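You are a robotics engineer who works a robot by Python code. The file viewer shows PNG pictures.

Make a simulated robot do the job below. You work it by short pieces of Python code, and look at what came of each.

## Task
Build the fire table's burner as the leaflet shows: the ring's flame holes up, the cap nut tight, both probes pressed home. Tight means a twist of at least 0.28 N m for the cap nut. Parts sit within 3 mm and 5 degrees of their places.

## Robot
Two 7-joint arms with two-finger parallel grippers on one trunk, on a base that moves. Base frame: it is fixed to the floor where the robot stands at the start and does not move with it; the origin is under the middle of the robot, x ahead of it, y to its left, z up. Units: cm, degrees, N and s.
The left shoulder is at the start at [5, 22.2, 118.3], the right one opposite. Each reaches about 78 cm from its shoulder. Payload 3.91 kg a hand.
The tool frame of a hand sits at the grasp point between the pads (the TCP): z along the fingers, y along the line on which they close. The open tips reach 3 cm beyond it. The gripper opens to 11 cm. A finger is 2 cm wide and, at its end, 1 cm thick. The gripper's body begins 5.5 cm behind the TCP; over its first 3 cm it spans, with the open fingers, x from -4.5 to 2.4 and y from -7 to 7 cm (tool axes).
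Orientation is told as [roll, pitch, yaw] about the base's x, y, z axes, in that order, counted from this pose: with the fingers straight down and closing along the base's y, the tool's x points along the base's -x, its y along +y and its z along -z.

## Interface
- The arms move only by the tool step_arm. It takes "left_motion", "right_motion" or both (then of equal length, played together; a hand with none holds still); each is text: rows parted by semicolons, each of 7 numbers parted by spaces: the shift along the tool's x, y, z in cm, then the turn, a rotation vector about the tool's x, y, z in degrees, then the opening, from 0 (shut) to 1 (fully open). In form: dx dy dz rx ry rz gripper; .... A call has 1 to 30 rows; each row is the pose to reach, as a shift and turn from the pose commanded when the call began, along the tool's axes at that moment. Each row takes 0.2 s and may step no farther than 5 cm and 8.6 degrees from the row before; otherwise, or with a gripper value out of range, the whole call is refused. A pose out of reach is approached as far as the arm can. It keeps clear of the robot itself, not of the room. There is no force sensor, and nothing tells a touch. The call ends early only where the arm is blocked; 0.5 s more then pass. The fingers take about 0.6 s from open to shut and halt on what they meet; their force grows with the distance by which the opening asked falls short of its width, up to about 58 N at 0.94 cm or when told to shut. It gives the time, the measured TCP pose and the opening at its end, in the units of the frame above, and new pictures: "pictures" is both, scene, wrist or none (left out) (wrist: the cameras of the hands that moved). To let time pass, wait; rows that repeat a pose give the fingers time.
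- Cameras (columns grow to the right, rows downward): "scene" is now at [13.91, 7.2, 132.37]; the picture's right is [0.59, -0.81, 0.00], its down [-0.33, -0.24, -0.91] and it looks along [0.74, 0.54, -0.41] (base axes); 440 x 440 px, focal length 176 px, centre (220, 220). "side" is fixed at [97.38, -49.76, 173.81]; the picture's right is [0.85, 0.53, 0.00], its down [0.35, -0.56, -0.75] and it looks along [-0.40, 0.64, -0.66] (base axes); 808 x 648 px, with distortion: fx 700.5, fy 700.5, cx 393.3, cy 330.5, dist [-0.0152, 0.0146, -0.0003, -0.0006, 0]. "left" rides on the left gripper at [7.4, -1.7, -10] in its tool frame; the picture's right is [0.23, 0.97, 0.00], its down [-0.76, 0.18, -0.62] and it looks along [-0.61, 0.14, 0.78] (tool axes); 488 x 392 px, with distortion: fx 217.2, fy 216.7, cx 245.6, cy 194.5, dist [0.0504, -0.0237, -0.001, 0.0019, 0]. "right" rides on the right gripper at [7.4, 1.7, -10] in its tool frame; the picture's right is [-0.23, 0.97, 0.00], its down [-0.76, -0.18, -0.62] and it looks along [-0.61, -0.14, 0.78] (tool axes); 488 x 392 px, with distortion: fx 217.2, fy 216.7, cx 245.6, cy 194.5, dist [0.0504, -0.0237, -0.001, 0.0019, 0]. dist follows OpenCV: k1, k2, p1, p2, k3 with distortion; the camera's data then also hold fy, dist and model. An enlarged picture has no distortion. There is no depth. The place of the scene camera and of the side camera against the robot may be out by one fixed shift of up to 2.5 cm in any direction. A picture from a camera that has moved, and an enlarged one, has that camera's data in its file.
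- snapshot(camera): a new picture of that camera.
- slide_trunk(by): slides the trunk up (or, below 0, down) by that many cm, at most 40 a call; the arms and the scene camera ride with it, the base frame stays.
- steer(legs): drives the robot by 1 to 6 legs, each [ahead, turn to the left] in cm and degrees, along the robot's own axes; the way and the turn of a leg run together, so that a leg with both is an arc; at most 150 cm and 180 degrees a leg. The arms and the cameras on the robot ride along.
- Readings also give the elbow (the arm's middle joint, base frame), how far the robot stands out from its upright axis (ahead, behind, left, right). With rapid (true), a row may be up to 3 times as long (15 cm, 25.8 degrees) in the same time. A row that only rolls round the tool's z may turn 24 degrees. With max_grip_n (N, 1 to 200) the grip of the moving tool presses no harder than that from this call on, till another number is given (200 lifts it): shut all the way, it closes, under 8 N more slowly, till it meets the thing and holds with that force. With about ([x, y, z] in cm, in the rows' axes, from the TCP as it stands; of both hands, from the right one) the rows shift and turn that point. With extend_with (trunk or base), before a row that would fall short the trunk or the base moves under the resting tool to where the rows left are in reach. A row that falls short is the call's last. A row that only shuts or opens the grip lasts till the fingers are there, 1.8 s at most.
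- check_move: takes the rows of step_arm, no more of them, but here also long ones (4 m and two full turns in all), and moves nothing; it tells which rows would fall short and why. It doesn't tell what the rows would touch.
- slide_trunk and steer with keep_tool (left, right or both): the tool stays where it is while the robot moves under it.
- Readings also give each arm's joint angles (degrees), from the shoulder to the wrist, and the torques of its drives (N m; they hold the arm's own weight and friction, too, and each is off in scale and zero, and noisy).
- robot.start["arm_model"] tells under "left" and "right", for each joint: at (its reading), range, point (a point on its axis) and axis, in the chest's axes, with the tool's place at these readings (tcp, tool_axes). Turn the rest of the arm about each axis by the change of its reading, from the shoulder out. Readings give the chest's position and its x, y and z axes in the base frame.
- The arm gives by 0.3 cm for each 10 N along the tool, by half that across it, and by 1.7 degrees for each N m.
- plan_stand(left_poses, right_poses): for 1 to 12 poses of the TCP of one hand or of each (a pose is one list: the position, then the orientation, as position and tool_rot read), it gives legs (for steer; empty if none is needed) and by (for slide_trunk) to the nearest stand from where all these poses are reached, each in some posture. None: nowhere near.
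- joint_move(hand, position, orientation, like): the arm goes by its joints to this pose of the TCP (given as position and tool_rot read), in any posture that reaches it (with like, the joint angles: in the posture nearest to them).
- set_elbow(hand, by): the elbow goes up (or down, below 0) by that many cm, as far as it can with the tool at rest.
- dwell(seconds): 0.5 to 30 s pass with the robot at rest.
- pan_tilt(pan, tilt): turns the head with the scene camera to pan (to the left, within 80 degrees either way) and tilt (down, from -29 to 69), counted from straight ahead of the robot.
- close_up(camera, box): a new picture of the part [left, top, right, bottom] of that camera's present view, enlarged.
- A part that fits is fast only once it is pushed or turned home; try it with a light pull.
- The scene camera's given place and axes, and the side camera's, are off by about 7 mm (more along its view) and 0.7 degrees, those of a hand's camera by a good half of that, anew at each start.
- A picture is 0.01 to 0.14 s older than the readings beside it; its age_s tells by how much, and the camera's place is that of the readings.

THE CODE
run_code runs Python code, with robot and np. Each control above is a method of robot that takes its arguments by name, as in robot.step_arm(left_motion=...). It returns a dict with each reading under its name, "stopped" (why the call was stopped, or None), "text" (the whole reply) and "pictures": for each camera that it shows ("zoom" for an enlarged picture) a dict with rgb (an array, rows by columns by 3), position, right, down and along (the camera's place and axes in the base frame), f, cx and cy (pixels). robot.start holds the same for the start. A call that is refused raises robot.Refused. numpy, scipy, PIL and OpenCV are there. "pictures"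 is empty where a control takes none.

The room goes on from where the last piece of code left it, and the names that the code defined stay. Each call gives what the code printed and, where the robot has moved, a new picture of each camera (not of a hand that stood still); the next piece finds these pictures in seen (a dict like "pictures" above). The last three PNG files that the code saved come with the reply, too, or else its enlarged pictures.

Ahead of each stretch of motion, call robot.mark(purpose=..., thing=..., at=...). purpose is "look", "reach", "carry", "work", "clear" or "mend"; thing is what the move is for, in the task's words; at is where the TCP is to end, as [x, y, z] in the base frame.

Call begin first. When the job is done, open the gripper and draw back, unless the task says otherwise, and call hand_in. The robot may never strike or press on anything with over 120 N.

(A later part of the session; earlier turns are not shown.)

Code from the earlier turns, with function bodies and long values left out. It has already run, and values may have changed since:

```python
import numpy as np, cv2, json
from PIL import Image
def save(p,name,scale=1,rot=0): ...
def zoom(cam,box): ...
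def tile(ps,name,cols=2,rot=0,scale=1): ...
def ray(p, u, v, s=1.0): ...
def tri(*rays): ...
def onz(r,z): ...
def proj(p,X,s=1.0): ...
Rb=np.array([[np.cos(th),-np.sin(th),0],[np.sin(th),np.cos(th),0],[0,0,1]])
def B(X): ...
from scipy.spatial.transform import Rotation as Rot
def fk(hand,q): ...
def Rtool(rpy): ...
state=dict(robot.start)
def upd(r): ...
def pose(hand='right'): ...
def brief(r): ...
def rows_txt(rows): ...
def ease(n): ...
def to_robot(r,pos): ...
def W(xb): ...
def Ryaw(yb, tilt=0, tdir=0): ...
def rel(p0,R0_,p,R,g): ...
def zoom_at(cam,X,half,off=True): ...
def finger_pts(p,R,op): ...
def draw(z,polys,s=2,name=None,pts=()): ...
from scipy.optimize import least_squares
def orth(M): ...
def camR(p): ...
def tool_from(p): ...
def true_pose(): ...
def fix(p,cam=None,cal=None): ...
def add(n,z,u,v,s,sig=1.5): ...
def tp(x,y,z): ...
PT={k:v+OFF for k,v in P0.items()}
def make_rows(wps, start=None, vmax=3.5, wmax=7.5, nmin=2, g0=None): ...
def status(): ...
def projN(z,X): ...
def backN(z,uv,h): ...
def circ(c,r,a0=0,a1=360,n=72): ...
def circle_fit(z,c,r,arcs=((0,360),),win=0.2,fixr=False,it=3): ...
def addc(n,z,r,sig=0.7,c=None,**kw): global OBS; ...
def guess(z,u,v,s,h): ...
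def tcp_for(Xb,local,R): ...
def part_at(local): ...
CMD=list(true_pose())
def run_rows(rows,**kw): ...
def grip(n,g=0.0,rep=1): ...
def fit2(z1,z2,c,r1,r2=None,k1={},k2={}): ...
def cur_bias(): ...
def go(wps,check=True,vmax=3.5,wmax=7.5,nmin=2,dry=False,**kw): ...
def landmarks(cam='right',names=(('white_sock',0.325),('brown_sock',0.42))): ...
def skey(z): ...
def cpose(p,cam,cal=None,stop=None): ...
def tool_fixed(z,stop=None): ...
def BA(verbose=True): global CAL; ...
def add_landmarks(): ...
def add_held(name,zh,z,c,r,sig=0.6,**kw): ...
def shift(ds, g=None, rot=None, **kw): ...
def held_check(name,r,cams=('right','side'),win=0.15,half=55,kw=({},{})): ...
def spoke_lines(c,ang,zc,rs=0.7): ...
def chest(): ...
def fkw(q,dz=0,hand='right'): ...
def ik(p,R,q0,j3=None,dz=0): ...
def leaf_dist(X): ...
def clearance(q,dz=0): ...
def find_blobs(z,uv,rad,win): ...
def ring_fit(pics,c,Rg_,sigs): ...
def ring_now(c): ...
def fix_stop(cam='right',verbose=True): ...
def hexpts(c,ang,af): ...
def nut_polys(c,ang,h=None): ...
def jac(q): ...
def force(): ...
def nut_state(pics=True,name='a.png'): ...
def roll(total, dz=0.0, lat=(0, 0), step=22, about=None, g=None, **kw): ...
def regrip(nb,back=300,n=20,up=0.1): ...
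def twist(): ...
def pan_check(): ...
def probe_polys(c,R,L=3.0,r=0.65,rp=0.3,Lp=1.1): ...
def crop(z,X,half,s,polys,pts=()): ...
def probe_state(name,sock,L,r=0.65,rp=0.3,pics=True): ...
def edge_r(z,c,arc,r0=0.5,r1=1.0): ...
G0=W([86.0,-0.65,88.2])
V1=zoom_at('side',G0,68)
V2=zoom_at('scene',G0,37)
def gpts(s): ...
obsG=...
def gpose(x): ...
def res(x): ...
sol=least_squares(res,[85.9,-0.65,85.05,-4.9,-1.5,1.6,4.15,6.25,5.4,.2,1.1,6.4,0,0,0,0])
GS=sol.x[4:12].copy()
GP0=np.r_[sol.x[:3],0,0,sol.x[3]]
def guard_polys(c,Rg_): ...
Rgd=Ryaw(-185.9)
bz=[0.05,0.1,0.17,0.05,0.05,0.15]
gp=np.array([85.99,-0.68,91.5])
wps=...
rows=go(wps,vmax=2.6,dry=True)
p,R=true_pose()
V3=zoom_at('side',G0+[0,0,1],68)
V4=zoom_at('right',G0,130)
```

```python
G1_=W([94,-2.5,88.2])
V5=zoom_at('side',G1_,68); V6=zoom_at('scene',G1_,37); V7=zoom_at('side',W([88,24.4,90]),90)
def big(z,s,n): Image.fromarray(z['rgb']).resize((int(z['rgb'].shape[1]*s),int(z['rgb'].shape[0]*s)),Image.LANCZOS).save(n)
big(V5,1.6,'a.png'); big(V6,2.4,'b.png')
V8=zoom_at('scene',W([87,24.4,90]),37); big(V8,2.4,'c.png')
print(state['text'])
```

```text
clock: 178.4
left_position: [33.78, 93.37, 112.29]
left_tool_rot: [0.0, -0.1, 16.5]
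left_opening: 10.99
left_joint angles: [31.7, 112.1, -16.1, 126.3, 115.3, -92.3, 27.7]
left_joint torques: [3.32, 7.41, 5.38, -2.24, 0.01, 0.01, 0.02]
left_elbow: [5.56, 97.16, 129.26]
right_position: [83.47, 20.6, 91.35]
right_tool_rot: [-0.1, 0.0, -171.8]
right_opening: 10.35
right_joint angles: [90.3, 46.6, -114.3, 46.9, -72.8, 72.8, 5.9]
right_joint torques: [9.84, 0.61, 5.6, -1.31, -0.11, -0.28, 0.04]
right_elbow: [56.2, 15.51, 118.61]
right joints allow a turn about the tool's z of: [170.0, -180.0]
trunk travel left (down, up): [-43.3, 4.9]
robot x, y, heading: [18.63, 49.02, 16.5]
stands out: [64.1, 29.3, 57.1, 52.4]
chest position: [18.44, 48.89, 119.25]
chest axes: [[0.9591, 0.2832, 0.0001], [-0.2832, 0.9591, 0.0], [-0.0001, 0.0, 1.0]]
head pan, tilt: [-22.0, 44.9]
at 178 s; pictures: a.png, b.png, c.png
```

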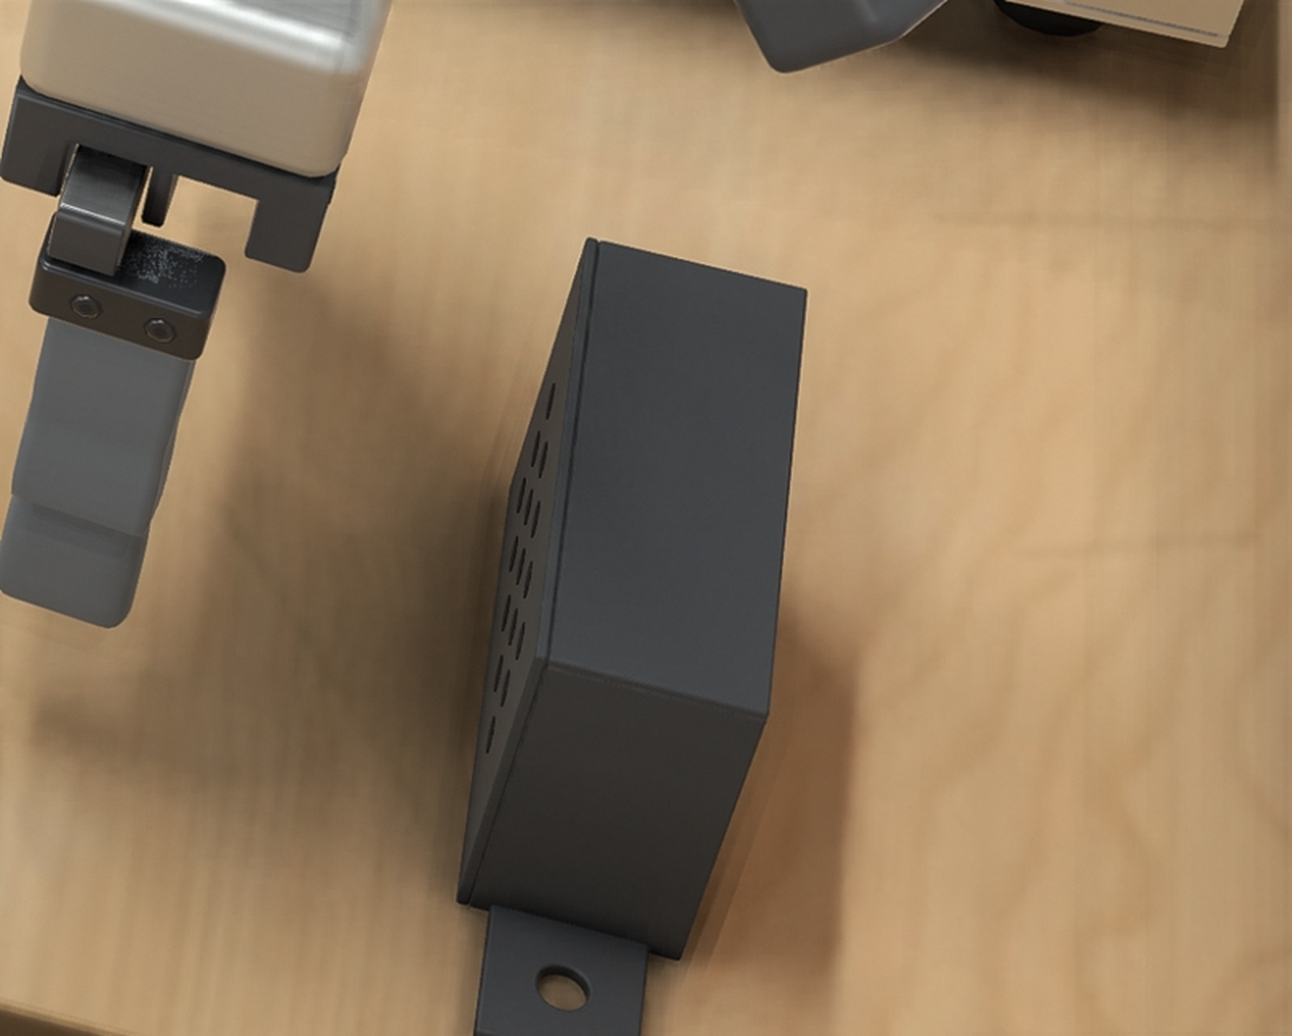

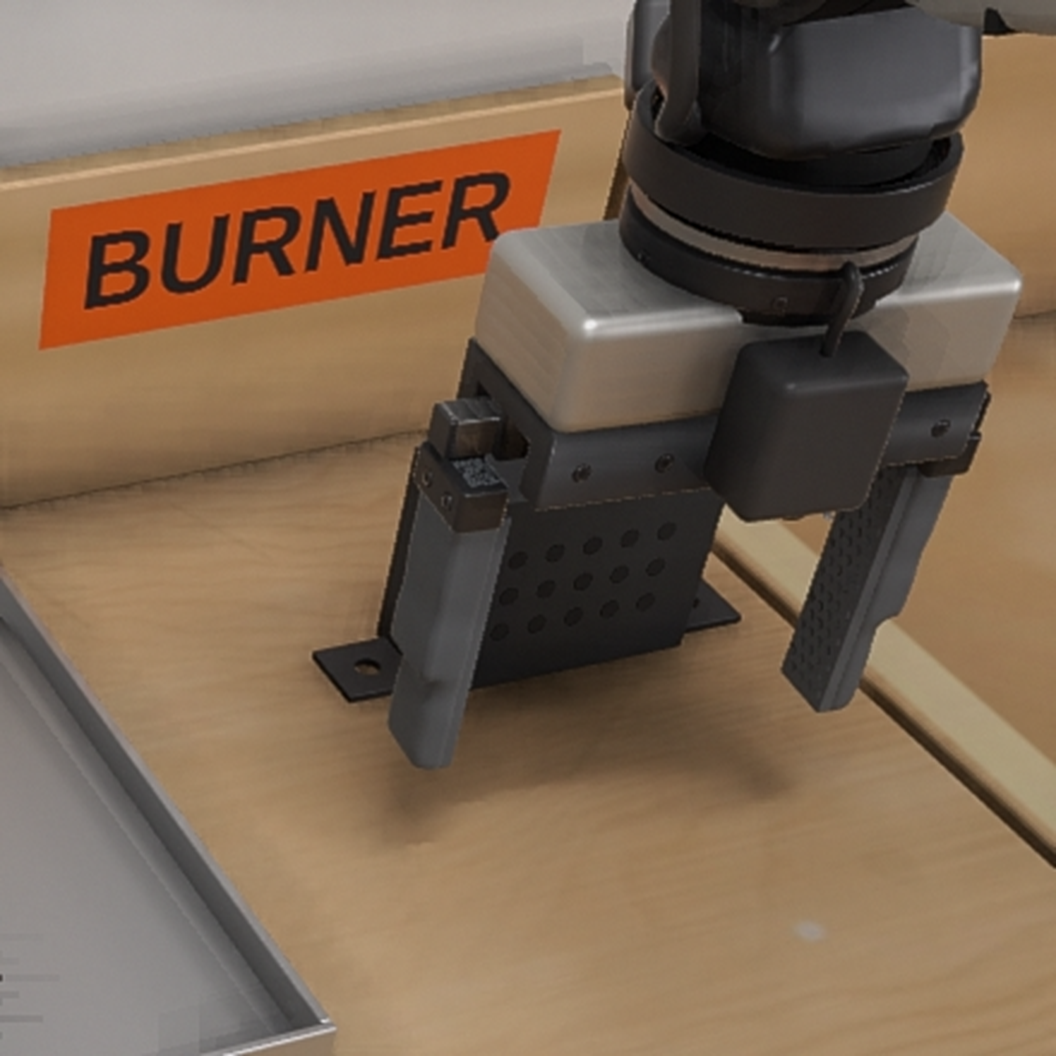

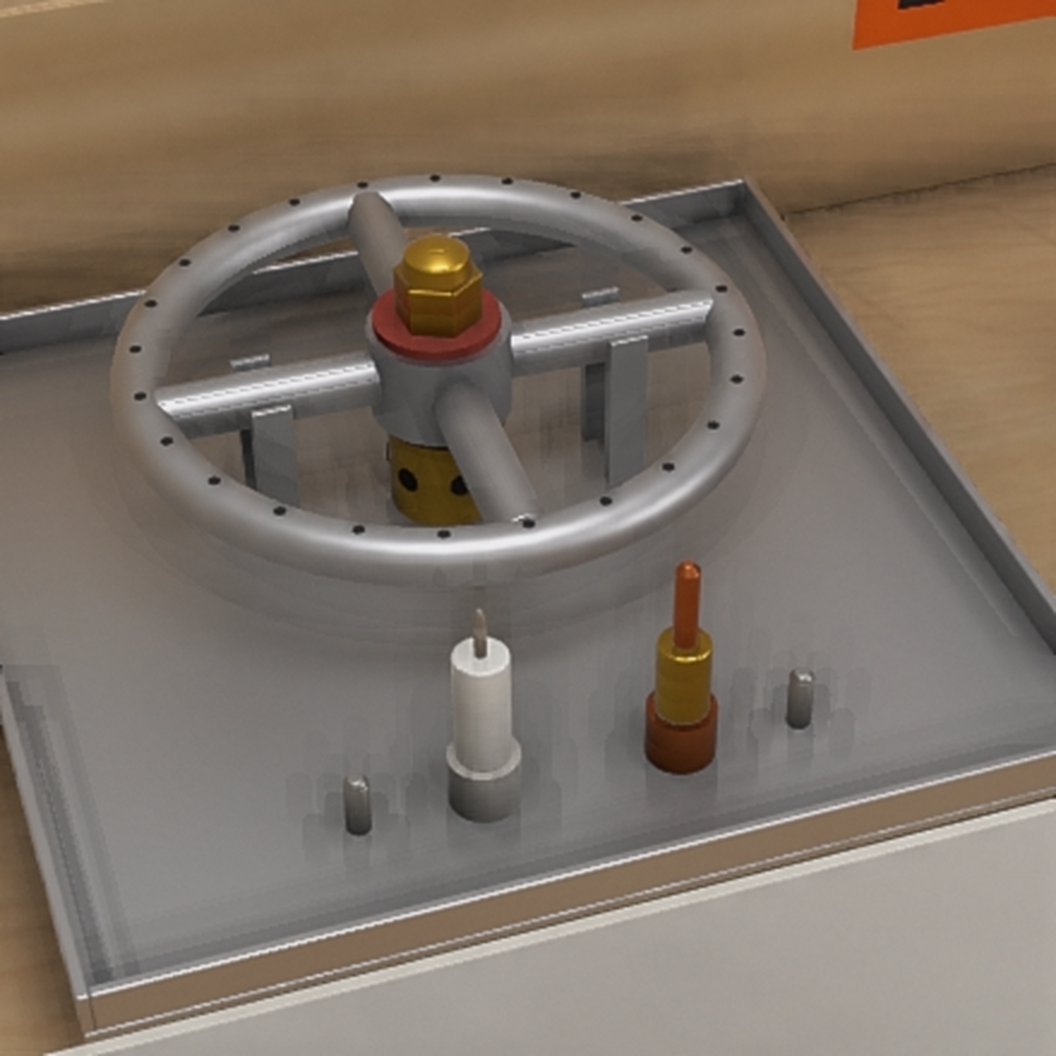

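```python
def guard_fit(obs,x0,free=(0,1,5),verbose=True):
    x0=np.array(x0,float); free=list(free); P=gpts(GS)
    def res(y):
        x=x0.copy(); x[free]=y[:len(free)]; c,Rg_=gpose(x); out=[]
        for i,(z,s,ob) in enumerate(obs):
            zf=fix(z)
            for k,uv in ob.items(): out+=list((np.array(proj(zf,W(c+Rg_@np.array(P[k])),s))-uv+y[len(free)+2*i:len(free)+2+2*i])/2)
        return np.r_[out,y[len(free):]/2]
    s=least_squares(res,np.r_[x0[free],np.zeros(2*len(obs))],loss='soft_l1'); x=x0.copy(); x[free]=s.x[:len(free)]
    if verbose: print(x.round(3),s.x[len(free):].round(1),'rms',np.sqrt((s.fun**2).mean()).round(2))
    return x
GP1=guard_fit([(V5,1.6,dict(TFL=(587,238),TBL=(807,290),TBR=(768,715),TFR=(536,658),HR=(563,987),BFR=(457,901),BBR=(681,959),RFi=(492,906),RBi=(648,944),BFL=(509,490))),
               (V6,2.4,dict(HL=(367,666),LB=(312,652),LF=(350,696),BFR=(681,645),RF=(741,618)))],[94,-2.5,85.04,0,0,-1])
draw(fix(V5),guard_polys(*gpose(GP1)),1.6,'a.png')
draw(fix(seen['right'],'right'),guard_polys(*gpose(GP1)),2,'b.png')
Rgd=Ryaw(-180+GP1[5]); gp=np.r_[GP1[:2],91.5]
bz=[-0.15,-0.02,0.2,0.15,0.1,0.1]
for wps in ([(W(gp),Rgd,10.6,bz)],):
    rows=go(wps,vmax=2.6,dry=True)
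```

```text
[93.77 -3.68 85.04  0.    0.   -0.69] [-0.4 -0.  -0.5 -0.7] rms 0.63
4 right hand would fall short: row 2, 3, 4 (row 2: the arm is stretched; short by 0.8 cm and 0.0 degrees; no clear posture reaches the last pose from here; it does with the base 10.0 cm ahead and 0.0 to the left and the trunk moved by -15.0; with extend_with the robot looks for a place from which the rows are in reach)
at 178 s; pictures: scene, side, a.png, b.png
```

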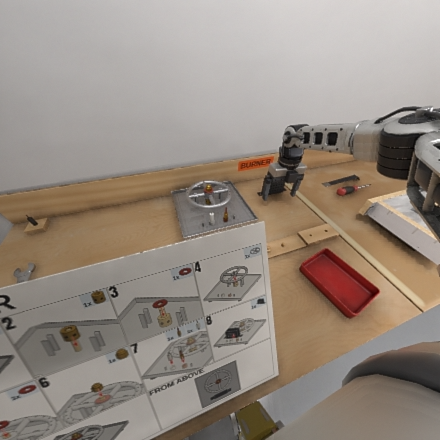

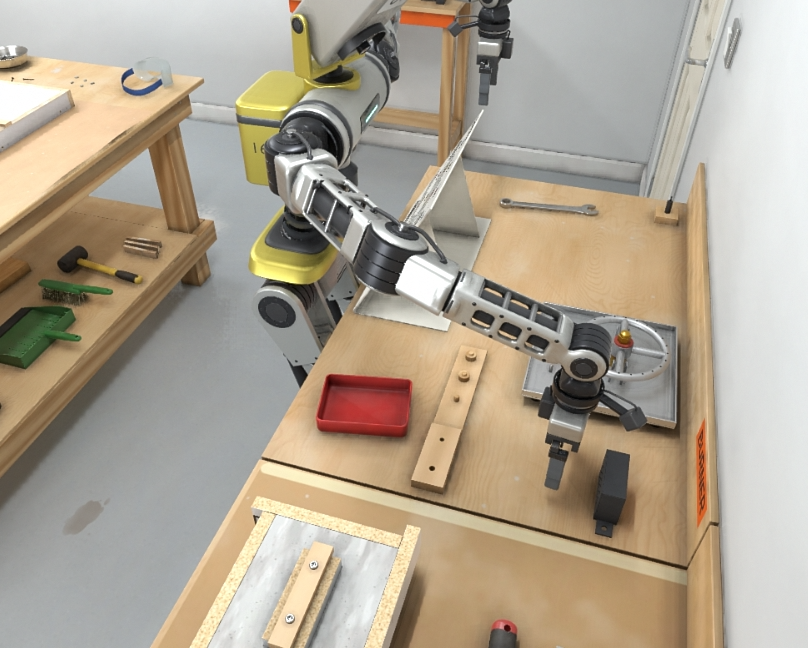

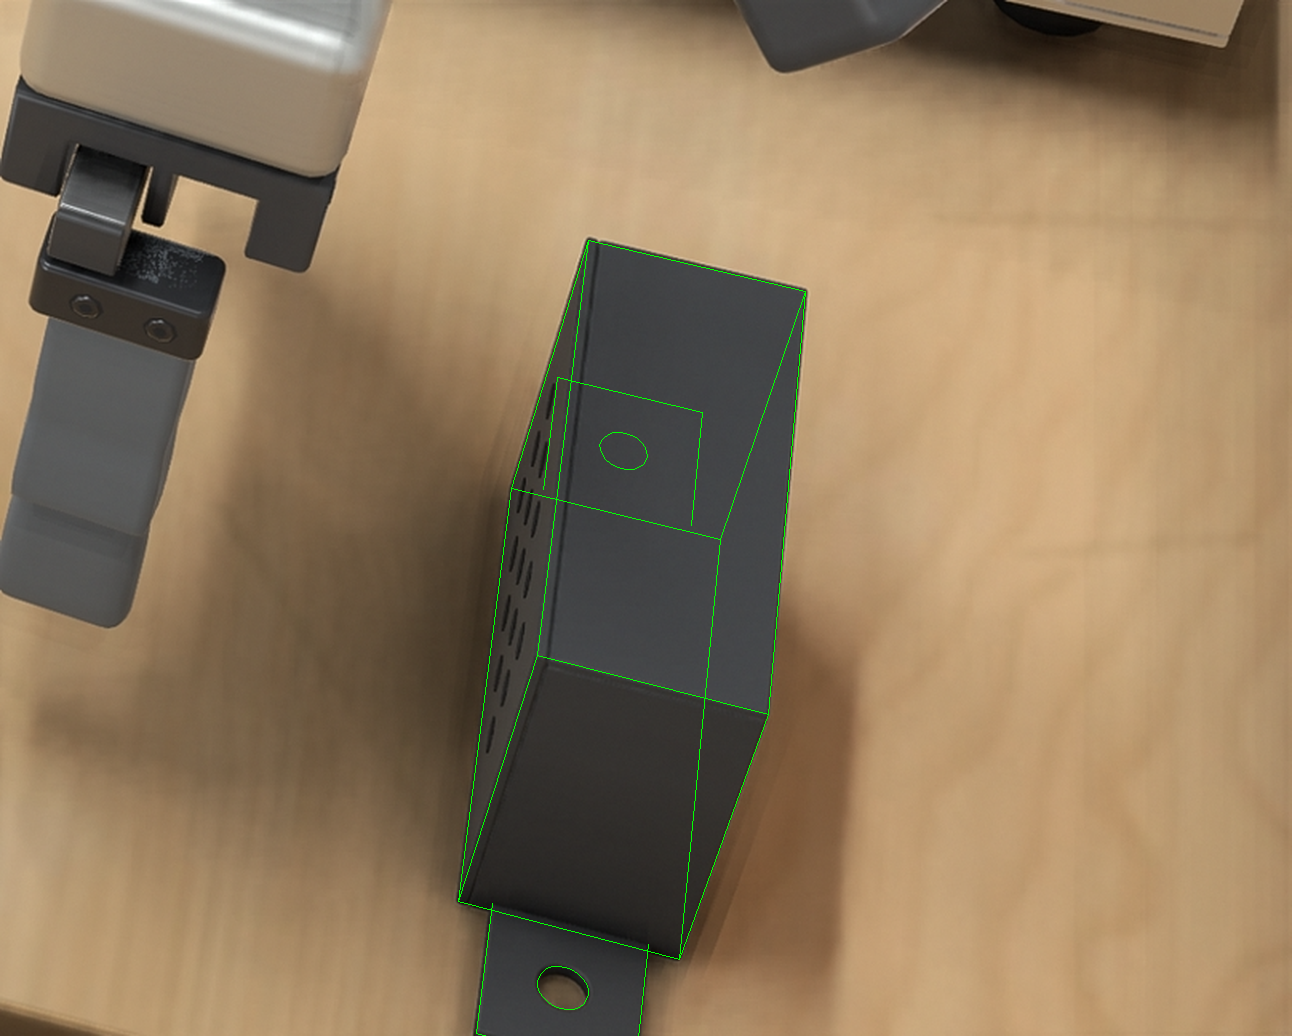

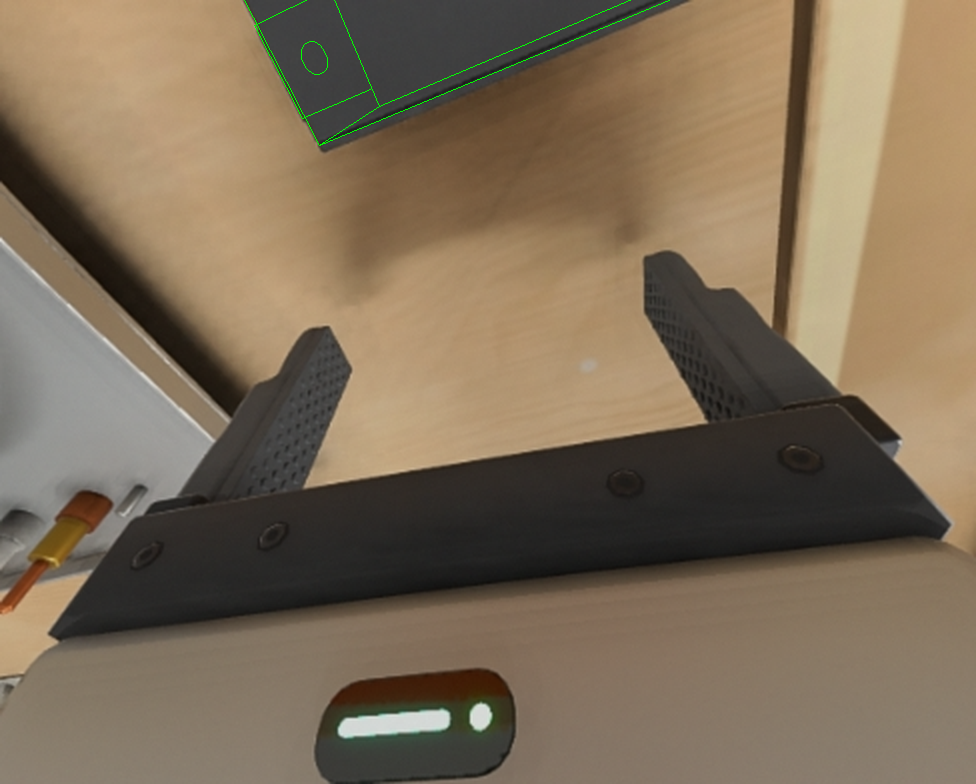

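```python
q0=np.array(state['right_joint angles'],float)
for tl in (10,14,18,22,26):
    Rgd=Ryaw(-180+GP1[5],tl,GP1[5])
    gp=np.r_[GP1[:2],90.9]-B(Rgd[:,2])*1.0   # point 1 cm beyond the TCP lies on the guard's mid plane
    Rpl=Ryaw(-180,tl,0); pl=np.r_[81.78,24.42,90.9+87.31-85.04]-B(Rpl[:,2])*1.0
    print('tilt',tl,gp.round(2),B(Rgd[:,2]).round(2))
    go([(W(gp+[-3.5,0,0]),Rgd,10.6,bz),(W(gp),Rgd,10.6,bz),(W(gp+[0,0,4]),Rgd,10.6,bz),(W(pl+[0,-8,7.5]),Rpl,10.6,bz),(W(pl+[0,0,7.2]),Rpl,10.6,bz),(W(pl),Rpl,10.6,bz)],vmax=3,dry=True)
    for X,RR in((gp,Rgd),(pl+[0,0,7],Rpl),(pl,Rpl)):
        q,e=ik(W(X),RR,q0,j3=-113); print('   ',q.round(0),round(e,2),[np.round(c,1) for c in clearance(q)])
```

```text
tilt 10 [93.6  -3.68 91.88] [ 0.17 -0.   -0.98]
20 right hand would fall short: row 4, 5, 6, 7 (row 4: the arm is stretched; short by 1.6 cm and 0.0 degrees; another posture of the arm reaches the last pose; with extend_with the robot looks for a place from which the rows are in reach)
    [  82.   30. -113.    8.  -61.   68.  -21.] 0.81 [np.float64(15.1), np.float64(19.0), np.float64(19.0), array([ 62.7,   8.7, 114.8])]
    [ 107.   41. -113.   95.  -86.   72.   54.] 0.0 [np.float64(20.5), np.float64(27.2), np.float64(20.2), array([ 59.2,   3.5, 125.5])]
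    [  98.   41. -113.   93.  -94.   66.   56.] 0.0 [np.float64(19.4), np.float64(25.2), np.float64(18.0), array([ 60.1,   3.8, 121.7])]
tilt 14 [93.53 -3.68 91.87] [ 0.24 -0.   -0.97]
20 right hand would fall short: row 5 (row 5: the arm is stretched; short by 0.6 cm and 0.0 degrees; another posture of the arm reaches the last pose; with extend_with the robot looks for a place from which the rows are in reach)
    [  82.   30. -113.    8.  -59.   66.  -22.] 0.23 [np.float64(15.2), np.float64(19.2), np.float64(19.2), array([ 62.6,   8.5, 114.7])]
    [ 107.   43. -113.   98.  -91.   70.   57.] 0.0 [np.float64(20.7), np.float64(27.7), np.float64(19.4), array([ 58.7,   2.8, 125.4])]
    [  98.   42. -113.   97.  -99.   64.   60.] 0.0 [np.float64(19.7), np.float64(25.8), np.float64(17.2), array([ 59.7,   3.1, 121.5])]
tilt 18 [93.46 -3.68 91.85] [ 0.31 -0.   -0.95]
20 every row is in reach
    [  85.   39. -113.   25.  -63.   58.  -14.] 0.0 [np.float64(17.8), np.float64(22.8), np.float64(22.8), array([ 60.7,   4.6, 116.3])]
    [ 107.   44. -113.  102.  -96.   68.   61.] 0.0 [np.float64(21.0), np.float64(28.2), np.float64(18.5), array([ 58.3,   2.1, 125.2])]
    [  97.   44. -113.  100. -105.   63.   64.] 0.0 [np.float64(19.9), np.float64(26.2), np.float64(16.4), array([ 59.2,   2.5, 121.3])]
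tilt 22 [93.4  -3.68 91.83] [ 0.37 -0.   -0.93]
21 every row is in reach
    [  86.   44. -113.   36.  -67.   52.   -9.] 0.0 [np.float64(19.2), np.float64(25.1), np.float64(25.1), array([ 59.1,   2.3, 117.1])]
    [ 107.   46. -113.  105. -102.   66.   65.] 0.0 [np.float64(21.1), np.float64(28.6), np.float64(17.6), array([ 57.8,   1.5, 125. ])]
    [  97.   45. -113.  103. -111.   61.   68.] 0.0 [np.float64(20.1), np.float64(26.6), np.float64(15.5), array([ 58.8,   1.9, 121. ])]
tilt 26 [93.33 -3.68 91.8 ] [ 0.44 -0.01 -0.9 ]
22 every row is in reach
    [  87.   48. -113.   43.  -70.   46.   -6.] 0.0 [np.float64(20.1), np.float64(26.6), np.float64(26.6), array([ 57.8,   0.7, 117.4])]
    [ 107.   47. -113.  109. -107.   65.   69.] 0.0 [np.float64(21.3), np.float64(28.9), np.float64(16.5), array([ 57.4,   1. , 124.6])]
    [  96.   46. -113.  106. -118.   61.   73.] 0.0 [np.float64(20.3), np.float64(26.9), np.float64(14.6), array([ 58.4,   1.4, 120.7])]
at 178 s; pictures: scene, side
```

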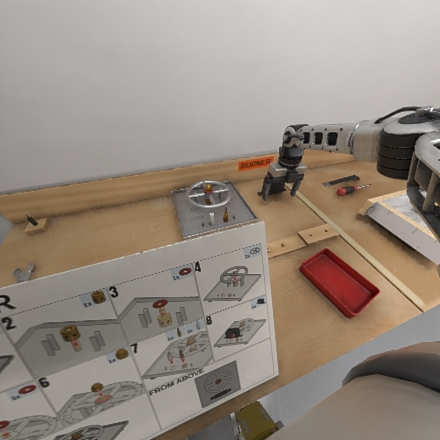

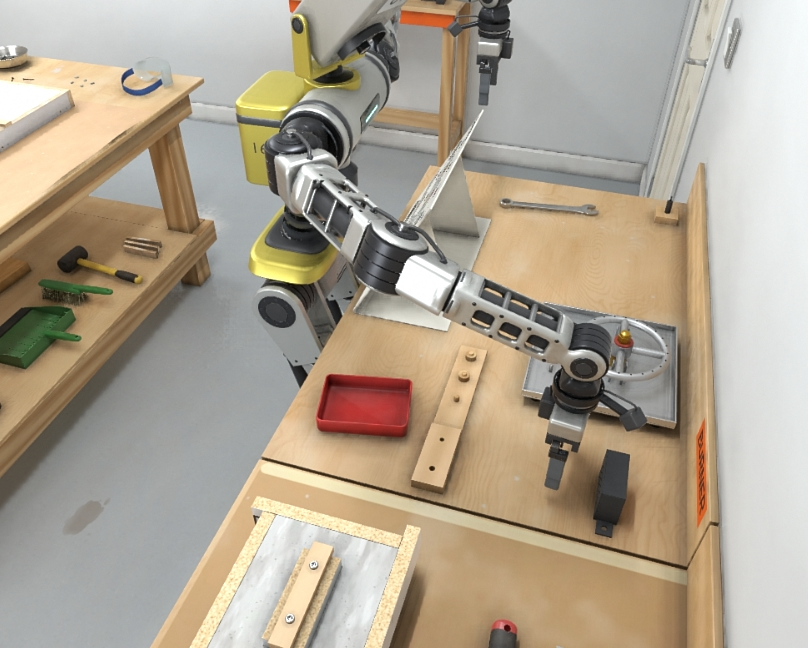

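```python
TL=22
Rgd=Ryaw(-180+GP1[5],TL,GP1[5]); gp=np.array([93.05,-3.67,91.2])
robot.mark(purpose='mend',thing='guard',at=list(W(gp)))
go([(W([88.8,-3.62,91.5]),Rgd,10.6,bz),(W(gp),Rgd,10.6,bz)],vmax=1.6,wmax=5)
p,R=true_pose()
V3=zoom_at('side',G1_+[0,0,0],80); V4=zoom_at('right',G1_,130)
draw(fix(V3),guard_polys(*gpose(GP1))+finger_pts(p,R,state['right_opening']),1.3,'a.png')
draw(fix(V4),guard_polys(*gpose(GP1))+finger_pts(p,R,state['right_opening']),2.2,'b.png')
```

```text
t 180.5 stop None tcp [93.23 -3.55 91.13] rot [ -0.    21.92 179.23] read [93.23 -3.63 91.03] open 10.77 
  q [83.8, 44.6, -106.7, 36.3, -72.1, 52.3, -8.1] tq [10.28, 2.45, 4.59, -1.05, -0.14, -0.52, -0.03] elbow [ 58.86   2.19 116.21] chest [ 29.94  42.82 119.25]
  true-cmd [0.03 0.1  0.13 0.16 0.18 0.02]
at 180 s; pictures: scene, right, side, a.png, b.png
```

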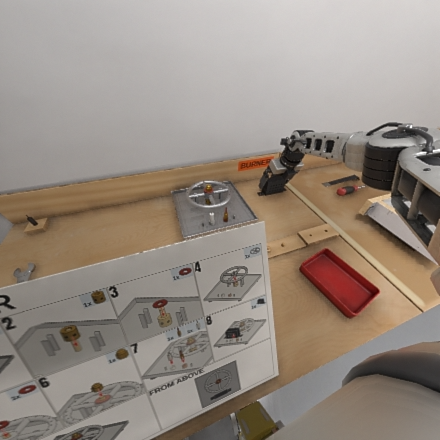

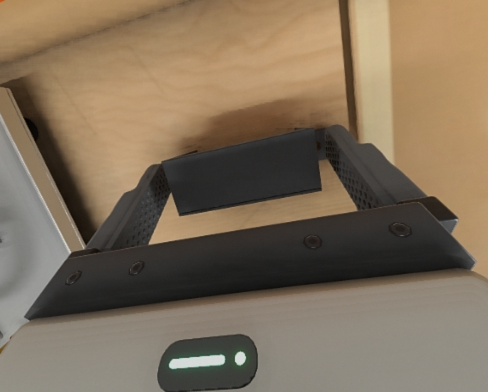

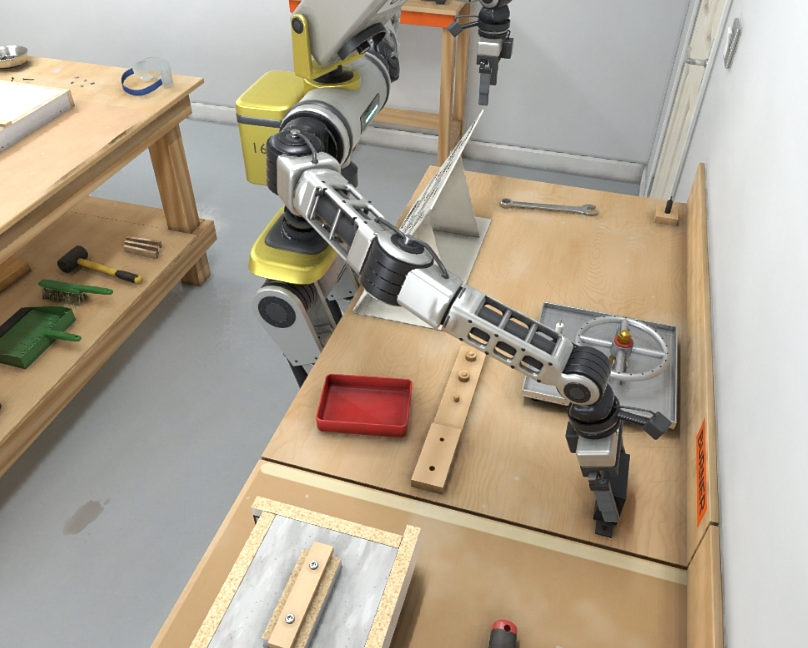

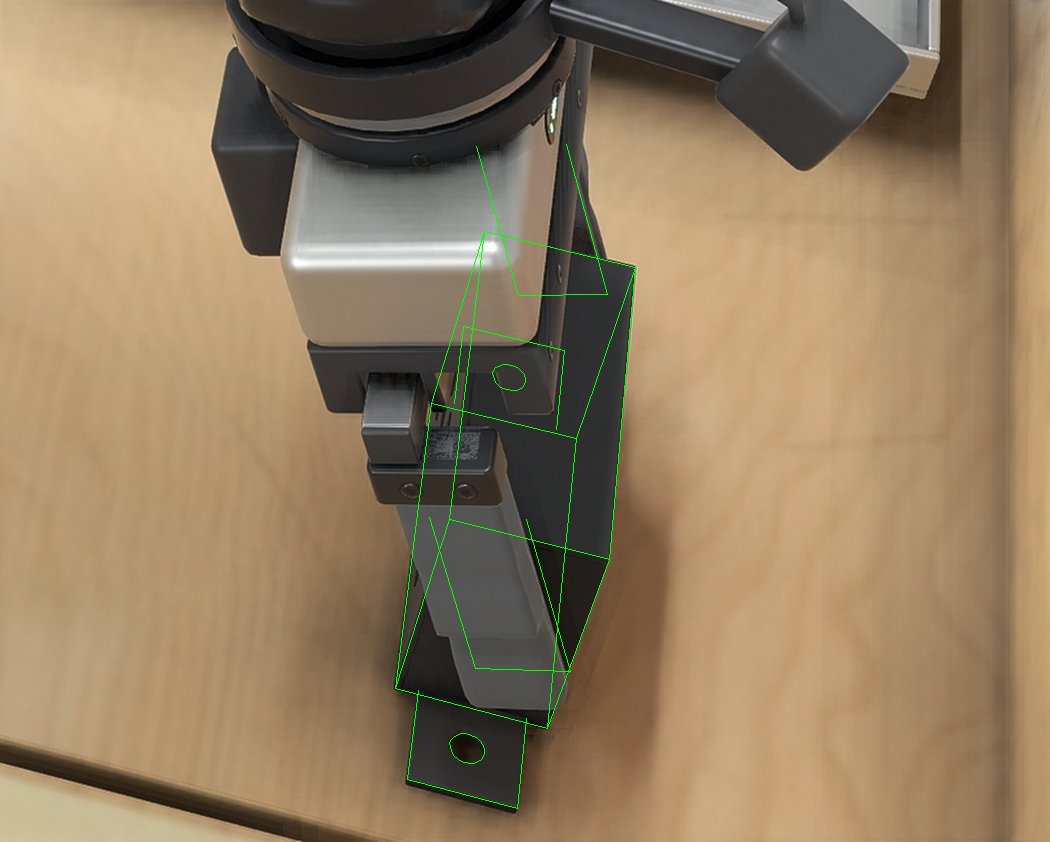

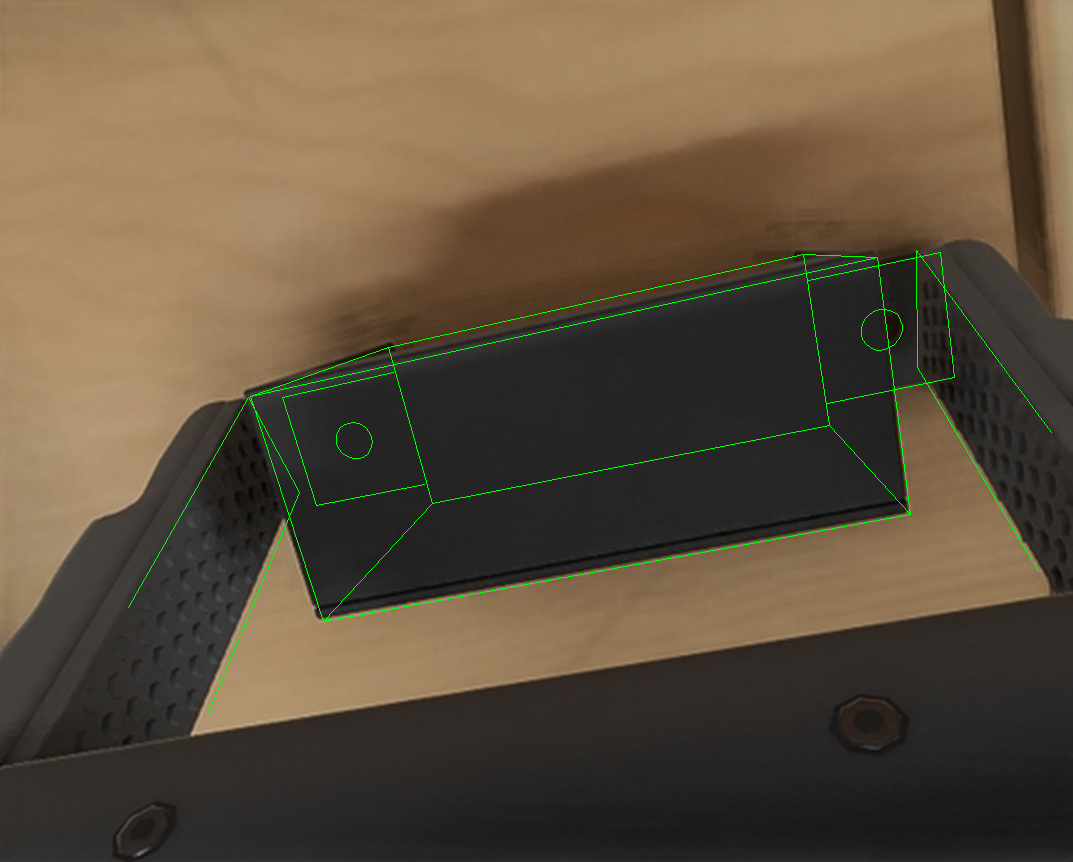

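```python
robot.mark(purpose='reach',thing='guard',at=list(W(gp)))
grip(20,0)
p,R=true_pose()
V3=zoom_at('side',G1_+[0,0,-1],68); V4=zoom_at('right',G1_+[0,0,2],100); V6=zoom_at('scene',G1_,37)
draw(fix(V3),guard_polys(*gpose(GP1)),1.6,'a.png')
draw(fix(V4),guard_polys(*gpose(GP1)),2.4,'b.png')
draw(fix(V6),guard_polys(*gpose(GP1)),2.4,'c.png')
```

```text
t 182.5 stop None tcp [93.2  -3.59 91.12] rot [  0.07  21.98 179.25] read [93.21 -3.66 91.01] open 8.38 
  q [83.8, 44.7, -106.8, 36.5, -72.2, 52.1, -8.0] tq [9.81, 2.1, 4.62, -0.99, -0.03, -0.56, 0.03] elbow [ 58.98   2.03 116.08] chest [ 29.94  42.82 119.25]
  true-cmd [0.   0.06 0.12 0.09 0.12 0.02]
at 183 s; pictures: scene, right, side, a.png, b.png, c.png
```

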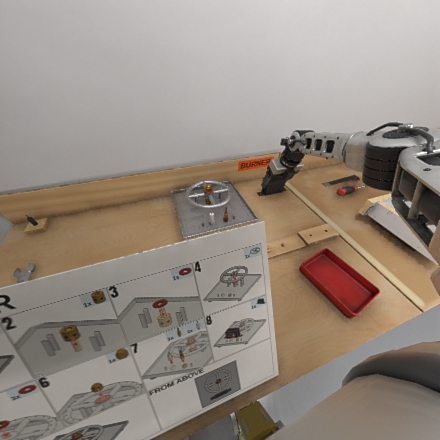

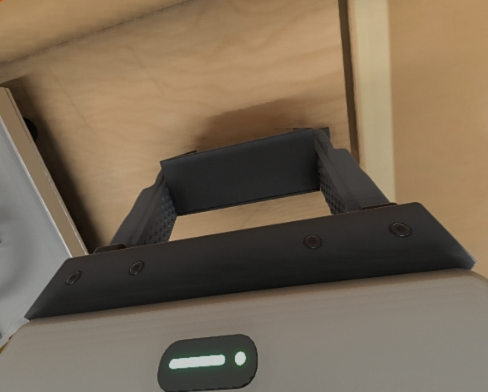

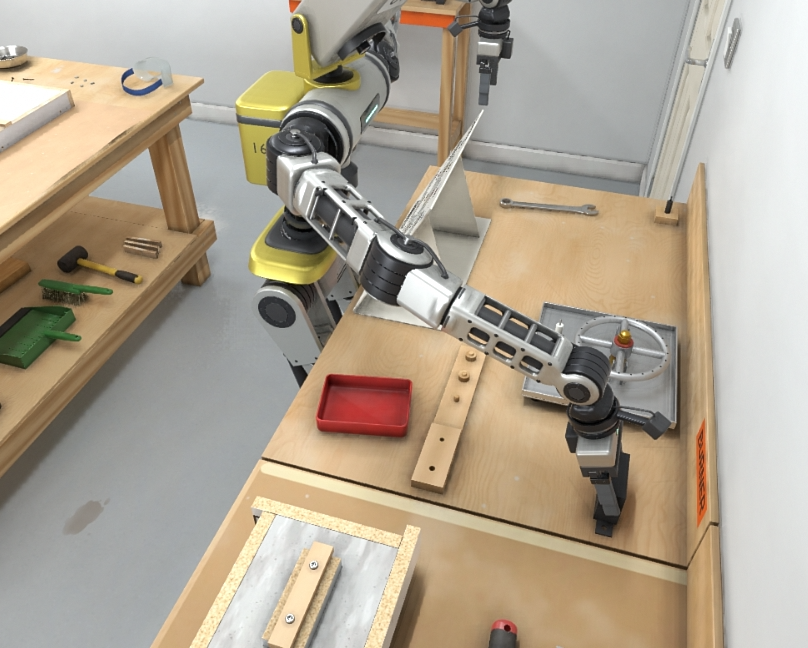

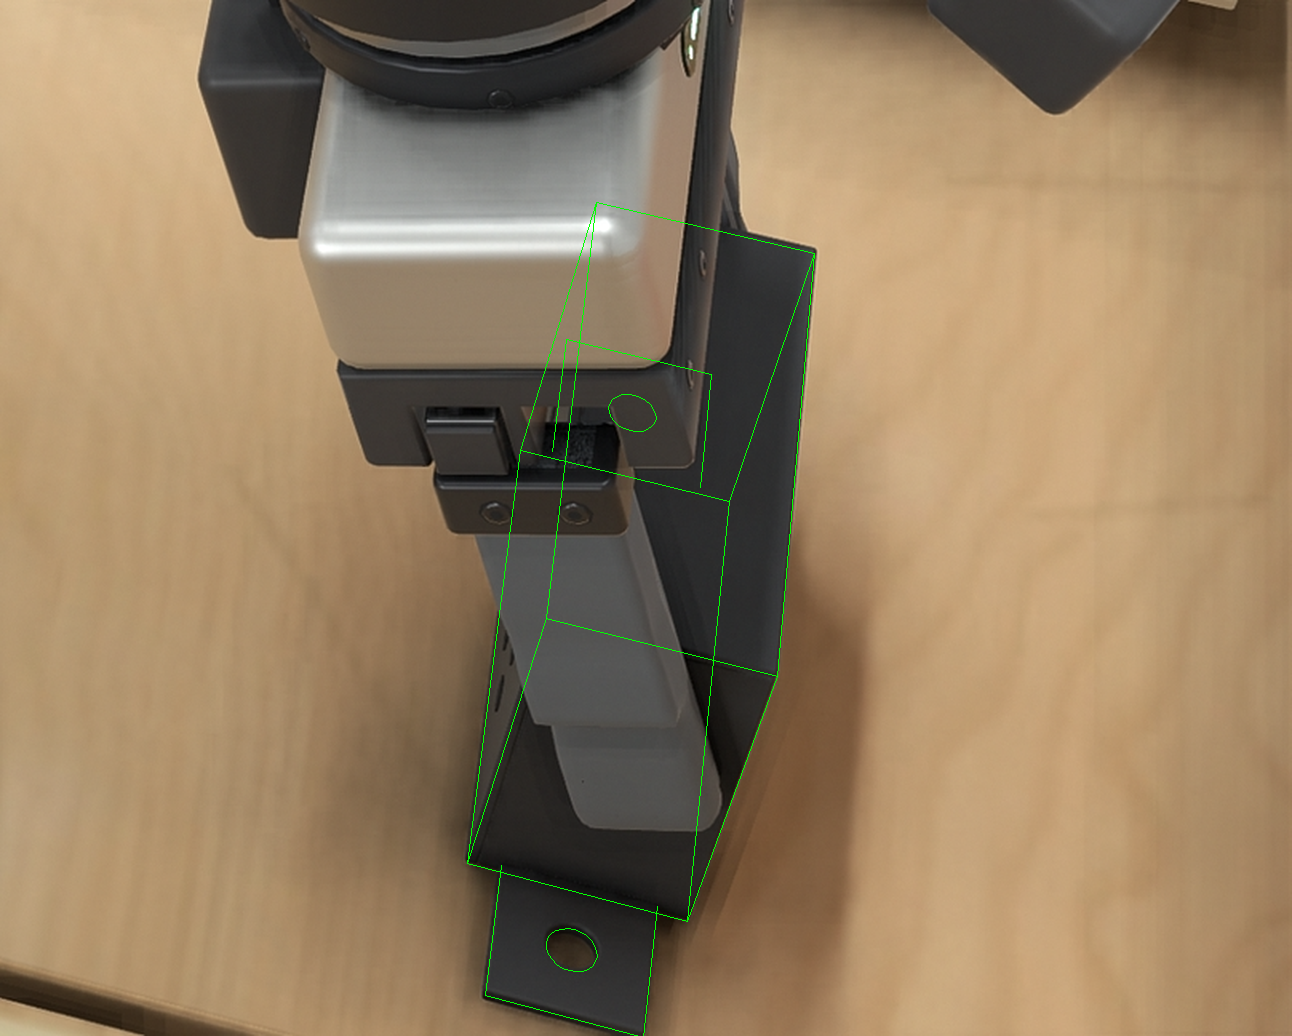

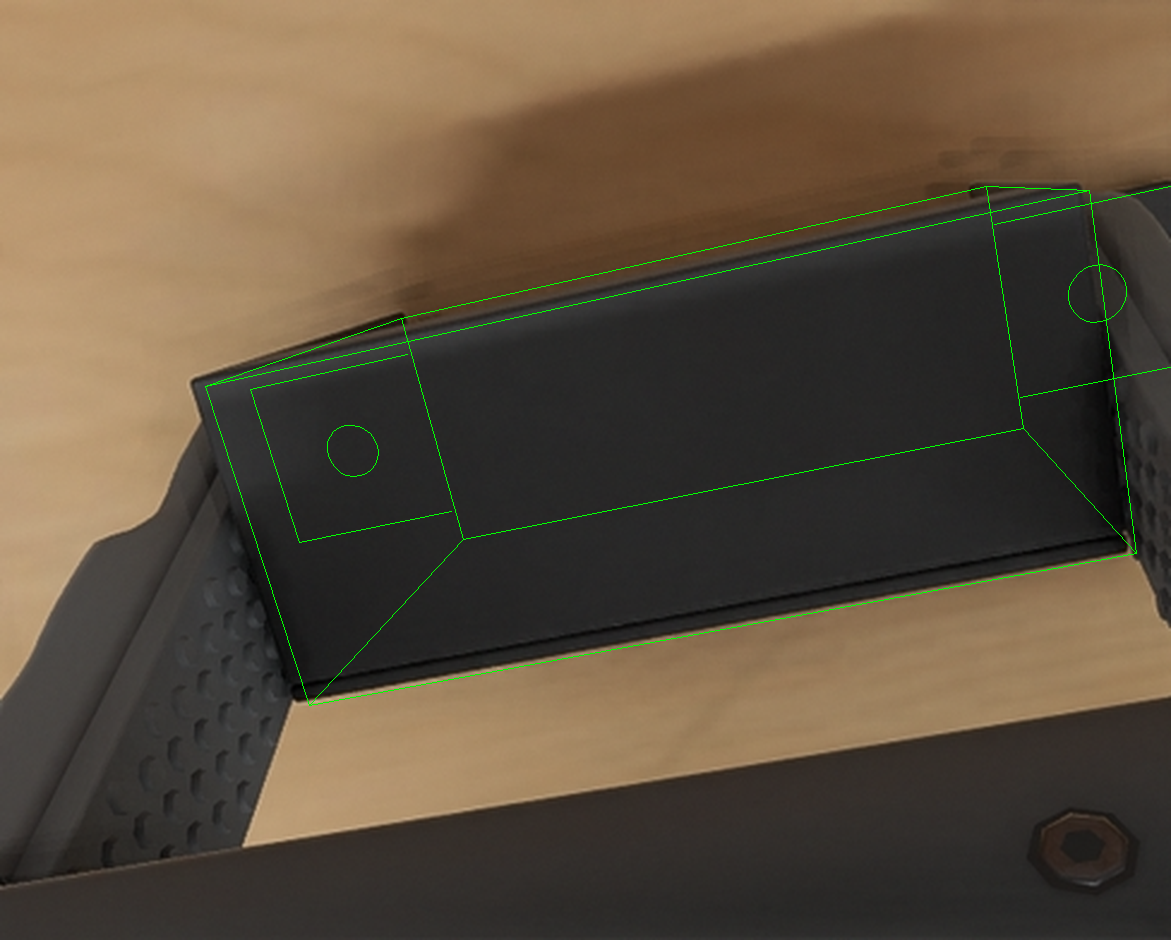

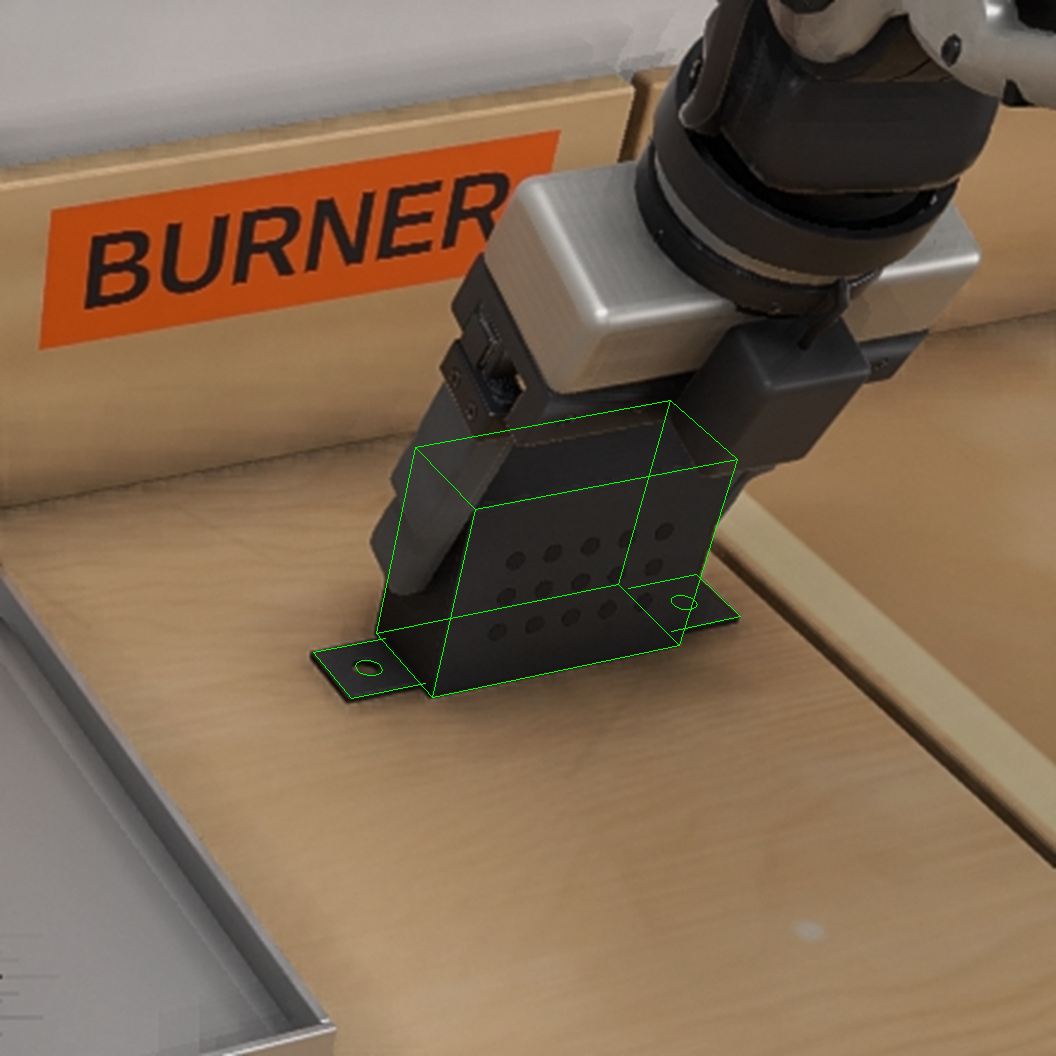

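```python
p,R=true_pose()
GP2=GP1.copy(); GP2[:2]=[93.76,-3.62]
c,Rg_=gpose(GP2); lgd=R.T@(W(c)-p); Rrel=R.T@Rb@Rg_; print(lgd, Rot.from_matrix(Rrel).as_euler('xyz',degrees=True))
Rpl=Rb@Rrel.T
GT=np.array([81.78,24.42,87.31])
bz=[0.05,0.1,0.17,0.05,0.05,0.1]
def gw(X,RR=None): 
    RR=Rpl if RR is None else RR
    return (tcp_for(X,lgd,RR),RR,None,bz)
wps=[gw([93.5,-3.5,87.2],R),gw([86,6.5,93.6]),gw([82.1,17,94.6]),gw(GT+[0,0,6.9]),gw(GT+[0,0,2.25])]
robot.mark(purpose='carry',thing='guard',at=list(tcp_for(GT,lgd,Rpl)))
rows=go(wps,vmax=2.2,dry=True)
for r_ in rows: print(B(CMD[0]+CMD[1]@(r_[:3]+lgd)).round(1),r_[3:].round(2))
```

```text
[-1.76  0.02  5.84] [-179.9   -21.98   -0.09]
20 every row is in reach
[93.6 -3.7 86.1] [ 0.   -0.05  0.06  0.  ]
[93.4 -3.6 87.3] [ 0.01 -0.07  0.09  0.  ]
[92.8 -3.2 88.4] [ 0.02 -0.07  0.06  0.  ]
[92.  -2.3 89.5] [ 0.06 -0.07 -0.03  0.  ]
[90.8 -0.9 90.6] [ 0.11 -0.07 -0.15  0.  ]
[89.4  1.  91.7] [ 0.17 -0.07 -0.3   0.  ]
[87.9  3.1 92.5] [ 0.22 -0.07 -0.44  0.  ]
[86.6  5.3 93.2] [ 0.26 -0.07 -0.54  0.  ]
[85.5  7.3 93.6] [ 0.26 -0.07 -0.55  0.  ]
[84.4  9.5 93.9] [ 0.26 -0.07 -0.55  0.  ]
[83.4 11.8 94.2] [ 0.26 -0.07 -0.55  0.  ]
[82.6 14.2 94.4] [ 0.26 -0.07 -0.55  0.  ]
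[82.1 16.5 94.4] [ 0.26 -0.07 -0.55  0.  ]
[81.9 19.1 94.4] [ 0.26 -0.07 -0.55  0.  ]
[81.8 21.9 94.3] [ 0.26 -0.07 -0.55  0.  ]
[81.8 23.9 94.2] [ 0.26 -0.07 -0.55  0.  ]
[81.7 24.3 93.9] [ 0.26 -0.07 -0.55  0.  ]
[81.7 24.3 92.7] [ 0.26 -0.07 -0.55  0.  ]
[81.7 24.3 90.9] [ 0.26 -0.07 -0.55  0.  ]
[81.7 24.3 89.4] [ 0.26 -0.07 -0.55  0.  ]
at 183 s; pictures: scene, side
```

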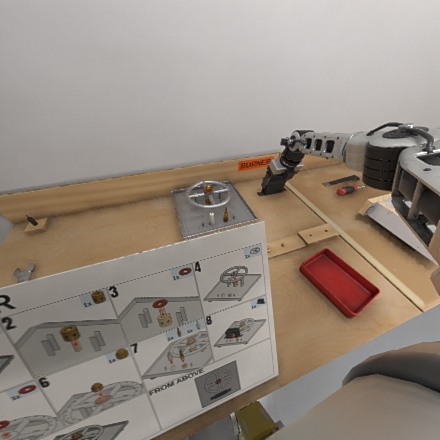

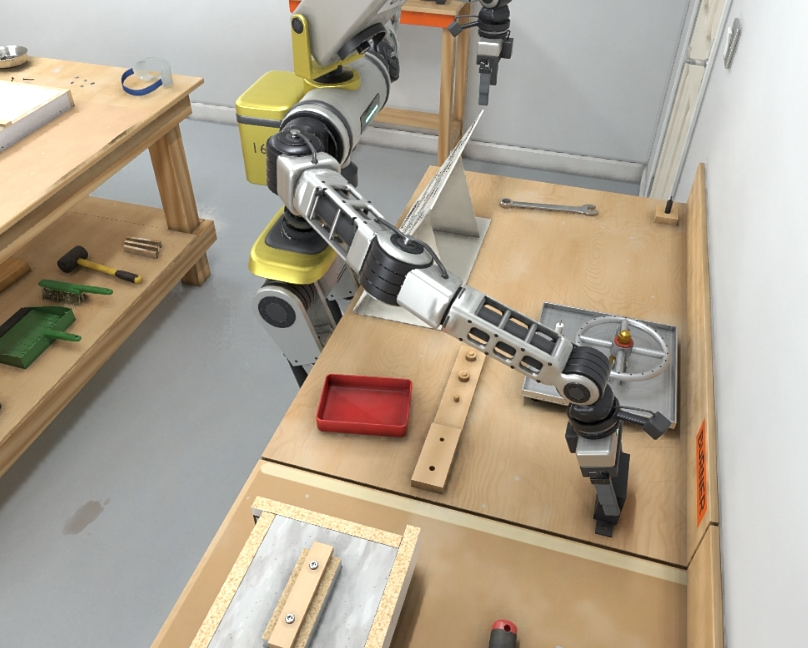

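```python
go(wps[:3]+[gw(GT+[0,0,6.6])],vmax=2.2)
def guard_now():
    p,R=true_pose(); c=B(p+R@lgd); Rg_=Rb.T@R@Rrel
    return np.r_[c,Rot.from_matrix(Rg_).as_euler('xyz',degrees=True)]
def pin_polys():
    out=[]
    for k in('pinL_top','pinR_top'):
        X=B(PT[k])
        for zz in (87.31,88.8): out.append([W([X[0]+0.25*np.cos(a),X[1]+0.25*np.sin(a),zz]) for a in np.linspace(0,2*np.pi,17)])
    return out
g_=guard_now(); print(g_)
V3=zoom_at('side',W([82,24.4,91.5]),68); fix_stop('scene'); V6=zoom_at('scene',W([82,24.4,92]),37); V4=zoom_at('right',W(g_[:3]+[0,0,5]),140)
draw(fix(V3),guard_polys(*gpose(g_))+pin_polys(),1.6,'a.png')
draw(fix(V4),guard_polys(*gpose(g_))+pin_polys(),2.4,'b.png')
draw(fix(V6),guard_polys(*gpose(g_))+pin_polys(),2.4,'c.png')
```

```text
t 186.5 stop None tcp [81.34 24.55 99.98] rot [  0.17  22.03 179.62] read [81.34 24.54 99.81] open 8.38 
  q [106.2, 45.2, -114.4, 105.5, -103.2, 64.9, 66.8] tq [8.64, -0.74, 9.3, -1.12, -0.54, -0.4, -0.1] elbow [ 58.04   1.61 124.86] chest [ 29.9   42.82 119.36]
  true-cmd [ 0.16  0.2   0.16 -0.05 -0.   -0.26]
[81.9  24.51 93.9  -0.1  -0.05 -0.36]
  stop scene 9 [ 0.01 -0.   -0.04] [ 0.01  0.   -0.01] rms 0.22
at 187 s; pictures: scene, right, side, a.png, b.png, c.png
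```

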